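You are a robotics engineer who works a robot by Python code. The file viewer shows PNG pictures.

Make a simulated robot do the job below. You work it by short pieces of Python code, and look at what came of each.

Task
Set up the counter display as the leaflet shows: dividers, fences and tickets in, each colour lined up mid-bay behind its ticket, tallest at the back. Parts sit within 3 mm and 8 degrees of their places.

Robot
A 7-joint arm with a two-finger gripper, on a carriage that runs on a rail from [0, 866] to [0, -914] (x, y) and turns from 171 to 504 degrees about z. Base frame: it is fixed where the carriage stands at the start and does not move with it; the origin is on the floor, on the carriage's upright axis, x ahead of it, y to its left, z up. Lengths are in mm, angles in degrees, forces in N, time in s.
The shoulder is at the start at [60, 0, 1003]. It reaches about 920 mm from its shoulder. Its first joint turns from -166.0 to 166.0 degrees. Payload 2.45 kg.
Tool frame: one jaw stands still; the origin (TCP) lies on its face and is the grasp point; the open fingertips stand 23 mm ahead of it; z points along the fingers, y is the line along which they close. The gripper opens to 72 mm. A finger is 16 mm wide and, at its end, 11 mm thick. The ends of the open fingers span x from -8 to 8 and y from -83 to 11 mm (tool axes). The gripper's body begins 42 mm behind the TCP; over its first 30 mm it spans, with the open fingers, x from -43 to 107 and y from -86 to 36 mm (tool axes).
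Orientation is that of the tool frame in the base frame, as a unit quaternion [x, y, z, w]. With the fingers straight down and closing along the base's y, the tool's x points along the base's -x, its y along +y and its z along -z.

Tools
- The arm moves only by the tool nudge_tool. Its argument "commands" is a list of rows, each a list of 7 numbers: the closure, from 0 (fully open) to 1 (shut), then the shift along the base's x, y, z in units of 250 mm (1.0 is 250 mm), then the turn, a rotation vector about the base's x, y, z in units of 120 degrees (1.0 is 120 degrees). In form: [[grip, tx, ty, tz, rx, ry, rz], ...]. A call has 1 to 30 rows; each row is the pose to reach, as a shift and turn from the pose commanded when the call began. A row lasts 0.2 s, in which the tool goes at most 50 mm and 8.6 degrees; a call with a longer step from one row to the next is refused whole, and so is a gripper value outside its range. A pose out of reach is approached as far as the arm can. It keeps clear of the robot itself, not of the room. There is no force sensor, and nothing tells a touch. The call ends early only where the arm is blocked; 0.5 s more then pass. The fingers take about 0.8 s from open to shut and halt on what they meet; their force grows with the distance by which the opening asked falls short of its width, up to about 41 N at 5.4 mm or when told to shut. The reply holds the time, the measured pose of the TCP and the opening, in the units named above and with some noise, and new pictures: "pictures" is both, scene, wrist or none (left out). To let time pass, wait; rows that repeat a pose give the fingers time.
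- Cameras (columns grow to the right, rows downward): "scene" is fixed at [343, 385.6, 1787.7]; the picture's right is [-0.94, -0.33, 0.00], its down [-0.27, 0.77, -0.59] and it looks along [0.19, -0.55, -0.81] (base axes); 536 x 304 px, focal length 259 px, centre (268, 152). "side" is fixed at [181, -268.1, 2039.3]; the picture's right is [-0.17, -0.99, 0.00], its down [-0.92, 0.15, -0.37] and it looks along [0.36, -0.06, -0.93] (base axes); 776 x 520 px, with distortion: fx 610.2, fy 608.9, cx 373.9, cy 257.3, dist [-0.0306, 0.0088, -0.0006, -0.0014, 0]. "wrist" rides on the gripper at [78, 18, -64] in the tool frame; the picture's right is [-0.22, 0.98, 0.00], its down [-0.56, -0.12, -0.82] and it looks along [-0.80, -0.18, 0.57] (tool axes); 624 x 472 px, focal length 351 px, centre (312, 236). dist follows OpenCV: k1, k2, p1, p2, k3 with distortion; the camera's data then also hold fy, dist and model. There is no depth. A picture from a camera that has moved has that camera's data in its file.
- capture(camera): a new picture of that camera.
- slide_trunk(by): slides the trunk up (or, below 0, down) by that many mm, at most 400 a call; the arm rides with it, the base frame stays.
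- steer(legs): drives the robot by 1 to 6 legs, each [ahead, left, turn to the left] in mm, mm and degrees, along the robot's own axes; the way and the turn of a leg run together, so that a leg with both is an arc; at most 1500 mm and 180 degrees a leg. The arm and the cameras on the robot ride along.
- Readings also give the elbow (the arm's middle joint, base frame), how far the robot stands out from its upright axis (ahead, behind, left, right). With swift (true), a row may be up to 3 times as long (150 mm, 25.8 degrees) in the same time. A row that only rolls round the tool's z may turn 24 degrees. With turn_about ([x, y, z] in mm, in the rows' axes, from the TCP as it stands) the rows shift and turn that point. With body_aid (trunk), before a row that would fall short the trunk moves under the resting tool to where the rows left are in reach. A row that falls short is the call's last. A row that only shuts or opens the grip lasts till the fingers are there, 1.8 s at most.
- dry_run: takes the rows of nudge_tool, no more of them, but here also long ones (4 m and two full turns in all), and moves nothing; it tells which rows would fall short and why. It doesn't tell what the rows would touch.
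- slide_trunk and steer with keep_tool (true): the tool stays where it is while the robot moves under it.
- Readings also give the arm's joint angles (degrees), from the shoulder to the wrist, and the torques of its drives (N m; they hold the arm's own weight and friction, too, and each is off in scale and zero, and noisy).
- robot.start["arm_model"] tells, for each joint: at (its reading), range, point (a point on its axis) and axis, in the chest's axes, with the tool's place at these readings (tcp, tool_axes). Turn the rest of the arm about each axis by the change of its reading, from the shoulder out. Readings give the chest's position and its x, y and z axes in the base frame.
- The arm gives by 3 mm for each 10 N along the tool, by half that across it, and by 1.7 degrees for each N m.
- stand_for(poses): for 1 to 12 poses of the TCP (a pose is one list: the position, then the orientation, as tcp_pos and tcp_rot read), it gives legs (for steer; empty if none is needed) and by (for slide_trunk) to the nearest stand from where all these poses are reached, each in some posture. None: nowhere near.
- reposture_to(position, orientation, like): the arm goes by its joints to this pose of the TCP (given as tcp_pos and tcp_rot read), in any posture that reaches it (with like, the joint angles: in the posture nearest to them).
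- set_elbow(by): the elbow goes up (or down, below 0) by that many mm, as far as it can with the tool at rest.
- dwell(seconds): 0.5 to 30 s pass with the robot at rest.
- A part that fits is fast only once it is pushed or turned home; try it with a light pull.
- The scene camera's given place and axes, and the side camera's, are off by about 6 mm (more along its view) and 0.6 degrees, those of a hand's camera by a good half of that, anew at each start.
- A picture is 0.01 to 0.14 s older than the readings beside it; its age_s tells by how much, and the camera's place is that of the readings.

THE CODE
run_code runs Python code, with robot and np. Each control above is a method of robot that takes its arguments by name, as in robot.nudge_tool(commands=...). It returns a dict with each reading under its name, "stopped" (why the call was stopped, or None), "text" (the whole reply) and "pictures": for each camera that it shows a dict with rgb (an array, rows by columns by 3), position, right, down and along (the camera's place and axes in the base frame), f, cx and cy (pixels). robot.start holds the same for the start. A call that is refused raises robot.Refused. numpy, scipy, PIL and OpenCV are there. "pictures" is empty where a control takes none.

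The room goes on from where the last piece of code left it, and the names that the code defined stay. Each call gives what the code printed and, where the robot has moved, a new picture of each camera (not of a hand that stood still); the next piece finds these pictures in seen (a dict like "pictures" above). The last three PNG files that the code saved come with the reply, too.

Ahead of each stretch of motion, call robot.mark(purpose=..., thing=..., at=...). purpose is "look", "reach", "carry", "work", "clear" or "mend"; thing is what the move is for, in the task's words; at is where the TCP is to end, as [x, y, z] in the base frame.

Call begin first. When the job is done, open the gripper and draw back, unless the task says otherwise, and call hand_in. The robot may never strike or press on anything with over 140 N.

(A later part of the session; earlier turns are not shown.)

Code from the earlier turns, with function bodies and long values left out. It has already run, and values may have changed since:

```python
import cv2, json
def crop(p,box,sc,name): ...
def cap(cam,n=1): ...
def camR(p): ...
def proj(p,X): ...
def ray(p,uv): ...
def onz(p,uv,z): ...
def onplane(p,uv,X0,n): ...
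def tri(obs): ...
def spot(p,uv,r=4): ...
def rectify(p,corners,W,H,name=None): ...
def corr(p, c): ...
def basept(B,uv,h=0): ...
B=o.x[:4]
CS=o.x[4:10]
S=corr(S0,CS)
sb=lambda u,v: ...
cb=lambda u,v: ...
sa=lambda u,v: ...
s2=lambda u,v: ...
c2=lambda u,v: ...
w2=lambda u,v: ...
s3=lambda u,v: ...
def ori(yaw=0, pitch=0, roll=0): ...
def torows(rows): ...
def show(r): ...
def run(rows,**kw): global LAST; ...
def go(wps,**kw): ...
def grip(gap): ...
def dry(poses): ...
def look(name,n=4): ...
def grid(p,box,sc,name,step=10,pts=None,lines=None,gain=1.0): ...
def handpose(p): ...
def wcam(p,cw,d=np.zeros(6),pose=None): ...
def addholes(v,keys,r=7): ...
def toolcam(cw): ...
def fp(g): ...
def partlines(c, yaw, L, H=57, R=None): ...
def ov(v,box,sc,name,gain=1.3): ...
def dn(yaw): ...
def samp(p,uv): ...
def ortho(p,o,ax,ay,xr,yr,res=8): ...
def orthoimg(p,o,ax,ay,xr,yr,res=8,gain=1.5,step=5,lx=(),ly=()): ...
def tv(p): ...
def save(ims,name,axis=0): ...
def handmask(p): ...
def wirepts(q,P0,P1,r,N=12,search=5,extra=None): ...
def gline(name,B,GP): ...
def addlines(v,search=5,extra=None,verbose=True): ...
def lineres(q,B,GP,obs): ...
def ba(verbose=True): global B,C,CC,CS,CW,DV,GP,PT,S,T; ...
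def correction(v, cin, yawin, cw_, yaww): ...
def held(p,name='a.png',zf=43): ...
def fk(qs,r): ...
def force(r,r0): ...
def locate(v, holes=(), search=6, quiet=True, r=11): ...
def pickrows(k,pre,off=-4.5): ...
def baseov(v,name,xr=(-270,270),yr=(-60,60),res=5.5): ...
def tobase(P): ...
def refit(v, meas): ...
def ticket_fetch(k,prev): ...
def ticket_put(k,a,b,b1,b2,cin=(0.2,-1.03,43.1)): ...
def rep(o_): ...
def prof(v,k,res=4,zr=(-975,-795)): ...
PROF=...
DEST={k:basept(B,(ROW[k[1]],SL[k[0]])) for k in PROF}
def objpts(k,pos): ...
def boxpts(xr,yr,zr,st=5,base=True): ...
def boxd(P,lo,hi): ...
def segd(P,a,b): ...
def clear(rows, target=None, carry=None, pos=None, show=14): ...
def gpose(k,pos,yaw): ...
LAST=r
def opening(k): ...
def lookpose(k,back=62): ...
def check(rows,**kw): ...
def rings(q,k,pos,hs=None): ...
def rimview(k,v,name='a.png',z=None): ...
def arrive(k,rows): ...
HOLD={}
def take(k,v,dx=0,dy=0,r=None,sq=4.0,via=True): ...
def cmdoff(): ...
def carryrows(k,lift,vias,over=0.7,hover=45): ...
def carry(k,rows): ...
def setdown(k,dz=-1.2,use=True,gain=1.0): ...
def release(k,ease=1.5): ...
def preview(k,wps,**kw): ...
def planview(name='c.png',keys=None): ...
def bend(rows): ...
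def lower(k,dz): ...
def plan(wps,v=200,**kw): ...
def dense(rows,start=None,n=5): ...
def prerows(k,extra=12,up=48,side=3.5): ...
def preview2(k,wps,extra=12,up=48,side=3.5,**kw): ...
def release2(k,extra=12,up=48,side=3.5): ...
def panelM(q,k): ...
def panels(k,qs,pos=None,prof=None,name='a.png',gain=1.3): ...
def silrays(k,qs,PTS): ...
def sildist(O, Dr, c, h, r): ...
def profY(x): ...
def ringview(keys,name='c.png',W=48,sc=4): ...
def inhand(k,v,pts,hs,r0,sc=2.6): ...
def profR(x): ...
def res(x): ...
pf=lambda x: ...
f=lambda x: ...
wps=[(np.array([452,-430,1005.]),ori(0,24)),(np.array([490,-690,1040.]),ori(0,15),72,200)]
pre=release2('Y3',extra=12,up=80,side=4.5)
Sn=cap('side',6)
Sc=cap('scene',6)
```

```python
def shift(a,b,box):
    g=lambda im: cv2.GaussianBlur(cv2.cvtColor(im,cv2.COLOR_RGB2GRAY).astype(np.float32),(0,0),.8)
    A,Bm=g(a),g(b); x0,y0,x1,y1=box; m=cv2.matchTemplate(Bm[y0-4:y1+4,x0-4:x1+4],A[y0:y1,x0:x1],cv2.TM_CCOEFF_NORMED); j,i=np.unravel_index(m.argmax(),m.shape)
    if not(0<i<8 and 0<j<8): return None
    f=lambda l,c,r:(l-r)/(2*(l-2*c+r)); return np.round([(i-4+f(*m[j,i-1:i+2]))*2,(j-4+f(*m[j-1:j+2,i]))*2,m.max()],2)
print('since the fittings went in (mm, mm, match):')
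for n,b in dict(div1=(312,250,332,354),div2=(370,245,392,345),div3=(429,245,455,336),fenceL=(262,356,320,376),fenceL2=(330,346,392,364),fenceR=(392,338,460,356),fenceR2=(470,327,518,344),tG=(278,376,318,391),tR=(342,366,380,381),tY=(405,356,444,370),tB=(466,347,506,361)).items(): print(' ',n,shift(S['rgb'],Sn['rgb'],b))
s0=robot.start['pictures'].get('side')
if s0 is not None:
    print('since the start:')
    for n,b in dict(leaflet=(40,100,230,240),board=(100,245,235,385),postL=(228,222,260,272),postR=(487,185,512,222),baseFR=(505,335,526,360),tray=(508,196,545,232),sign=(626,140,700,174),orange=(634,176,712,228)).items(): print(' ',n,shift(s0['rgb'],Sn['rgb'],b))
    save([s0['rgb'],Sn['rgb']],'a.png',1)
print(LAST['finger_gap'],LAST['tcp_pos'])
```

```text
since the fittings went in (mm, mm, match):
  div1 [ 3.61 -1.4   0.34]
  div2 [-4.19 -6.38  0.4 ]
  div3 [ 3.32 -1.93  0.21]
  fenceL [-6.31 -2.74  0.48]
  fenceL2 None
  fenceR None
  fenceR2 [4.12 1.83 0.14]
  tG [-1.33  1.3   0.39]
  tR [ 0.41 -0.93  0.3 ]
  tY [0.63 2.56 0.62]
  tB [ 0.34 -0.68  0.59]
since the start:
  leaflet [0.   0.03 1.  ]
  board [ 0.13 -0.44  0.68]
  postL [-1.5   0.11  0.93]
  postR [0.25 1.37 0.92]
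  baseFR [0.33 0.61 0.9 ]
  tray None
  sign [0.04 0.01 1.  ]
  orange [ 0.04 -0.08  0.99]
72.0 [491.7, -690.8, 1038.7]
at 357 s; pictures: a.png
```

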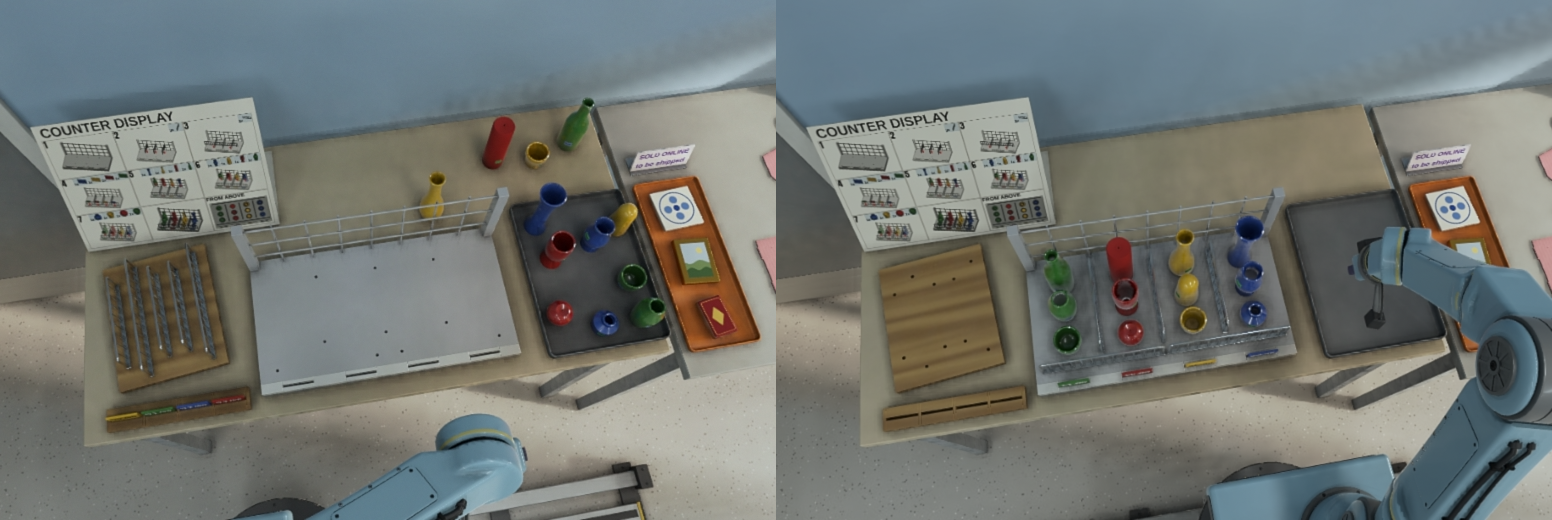

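```python
cands={n:v for n,v in list(globals().items()) if isinstance(v,dict) and 'rgb' in v and getattr(v['rgb'],'shape',None)==(520,776,3)}
for n,v in cands.items(): print(n, v.get('r',{}).get('time', v.get('r',{}).get('t')))
q=corr(Sn,CS); Ls=[]
for y in (125,0,-125):
    for z in (61,): Ls.append(proj(q,np.array([basept(B,(x,y))[:2].tolist()+[B[2]+z] for x in (25,215)])))
for ya,yb in ((245,8),(-8,-245)): Ls.append(proj(q,np.array([basept(B,(0,y))[:2].tolist()+[B[2]+60] for y in (ya,yb)])))
grid(q,(240,225,535,405),5.2,'a.png',step=0,gain=1.35,lines=Ls)
BX=dict(div1=(316,262,330,352),div2=(373,250,391,343),div3=(432,248,454,334),fenceL=(262,358,320,376),fenceL2=(330,349,392,364),fenceR=(392,340,460,356),fenceR2=(470,330,518,344),tG=(278,376,318,391),tR=(342,366,380,381),tY=(405,356,444,370),tB=(466,347,506,361))
for n,v in cands.items():
    r_=[shift(v['rgb'],Sn['rgb'],b) for b in BX.values()]; print(n,[None if x is None else x.tolist() for x in r_])
```

```text
S0 None
S None
Sn None
Sq None
s0 None
S0 [None, None, [3.57, -2.98, 0.19], [-6.06, -2.86, 0.46], None, [-1.62, 0.58, 0.46], [2.71, -3.64, 0.18], [-1.33, 1.3, 0.39], [0.41, -0.93, 0.3], [0.63, 2.56, 0.62], [0.34, -0.68, 0.59]]
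S [None, None, [3.57, -2.98, 0.19], [-6.06, -2.86, 0.46], None, [-1.62, 0.58, 0.46], [2.71, -3.64, 0.18], [-1.33, 1.3, 0.39], [0.41, -0.93, 0.3], [0.63, 2.56, 0.62], [0.34, -0.68, 0.59]]
Sn [[0.02, -0.02, 1.0], [0.02, -0.01, 1.0], [0.06, -0.02, 1.0], [-0.03, 0.01, 1.0], [0.01, 0.14, 1.0], [0.03, 0.15, 1.0], [-0.05, 0.08, 1.0], [-0.01, -0.02, 1.0], [-0.01, -0.02, 1.0], [0.04, 0.03, 1.0], [-0.02, -0.0, 1.0]]
Sq [[0.8, 0.13, 0.36], [-1.82, -1.13, 0.65], None, [-0.55, -0.12, 0.91], [-0.17, 0.03, 0.88], [-0.33, -0.08, 0.97], [-0.39, -0.06, 0.83], [-0.1, -0.0, 1.0], [0.0, 0.0, 1.0], [0.33, 0.05, 1.0], [-1.19, 0.58, 0.95]]
s0 [None, None, [3.49, -2.67, 0.19], [-6.17, -2.59, 0.45], None, [-1.64, 0.54, 0.45], [2.65, -3.8, 0.18], [-1.31, 1.31, 0.39], [0.38, -0.94, 0.3], [0.63, 2.56, 0.62], [0.36, -0.68, 0.59]]
at 357 s; pictures: a.png
```

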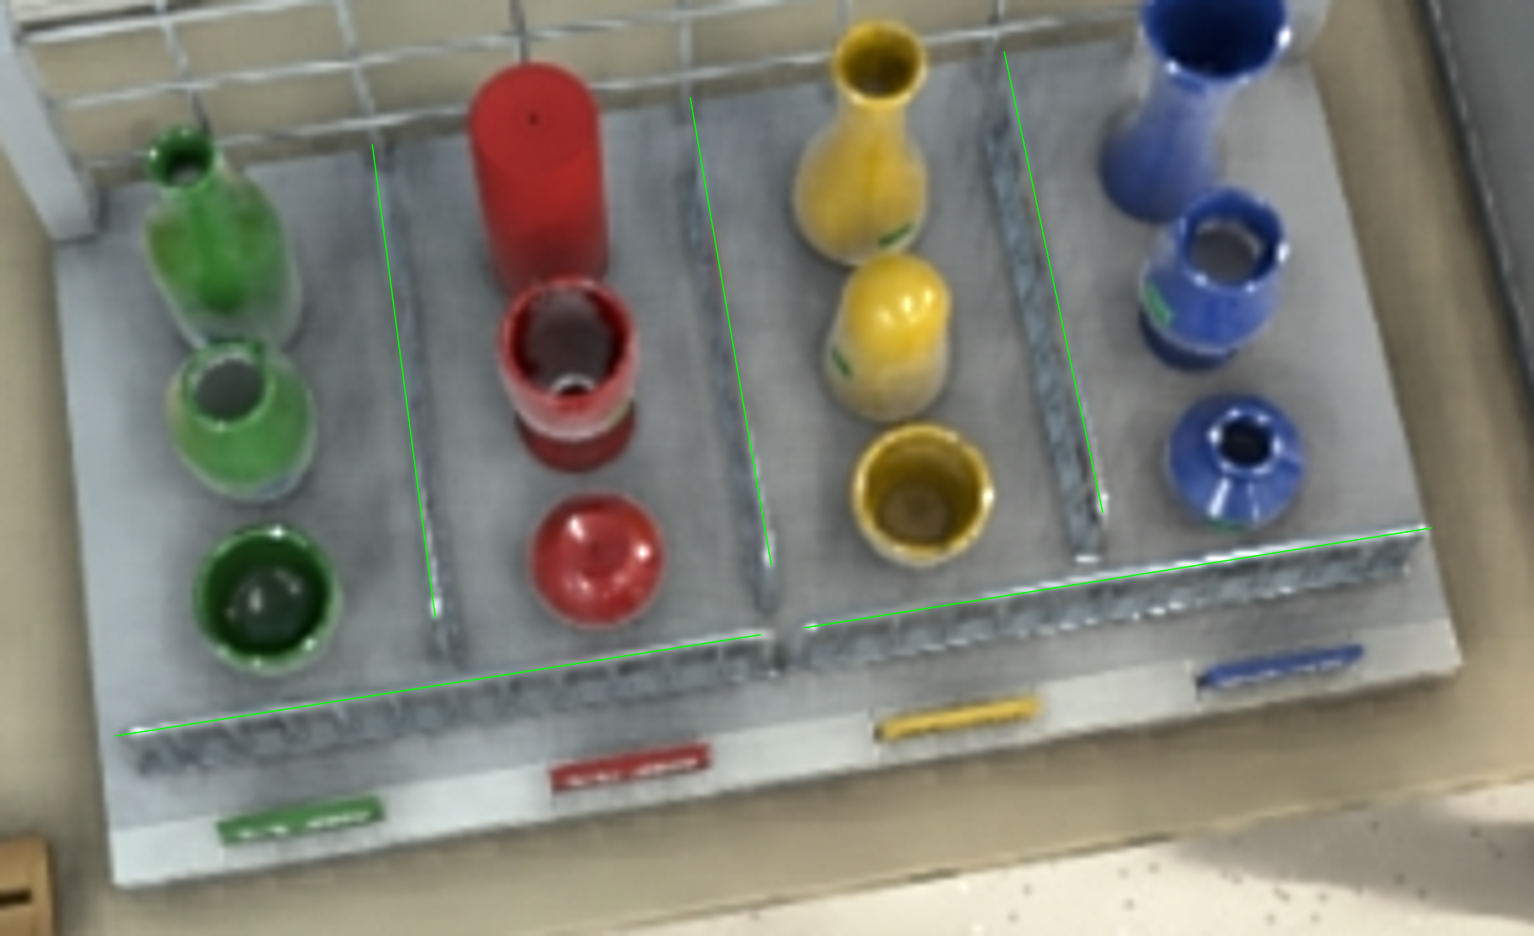

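Request:
hand_in()

```text
Handed in.
```

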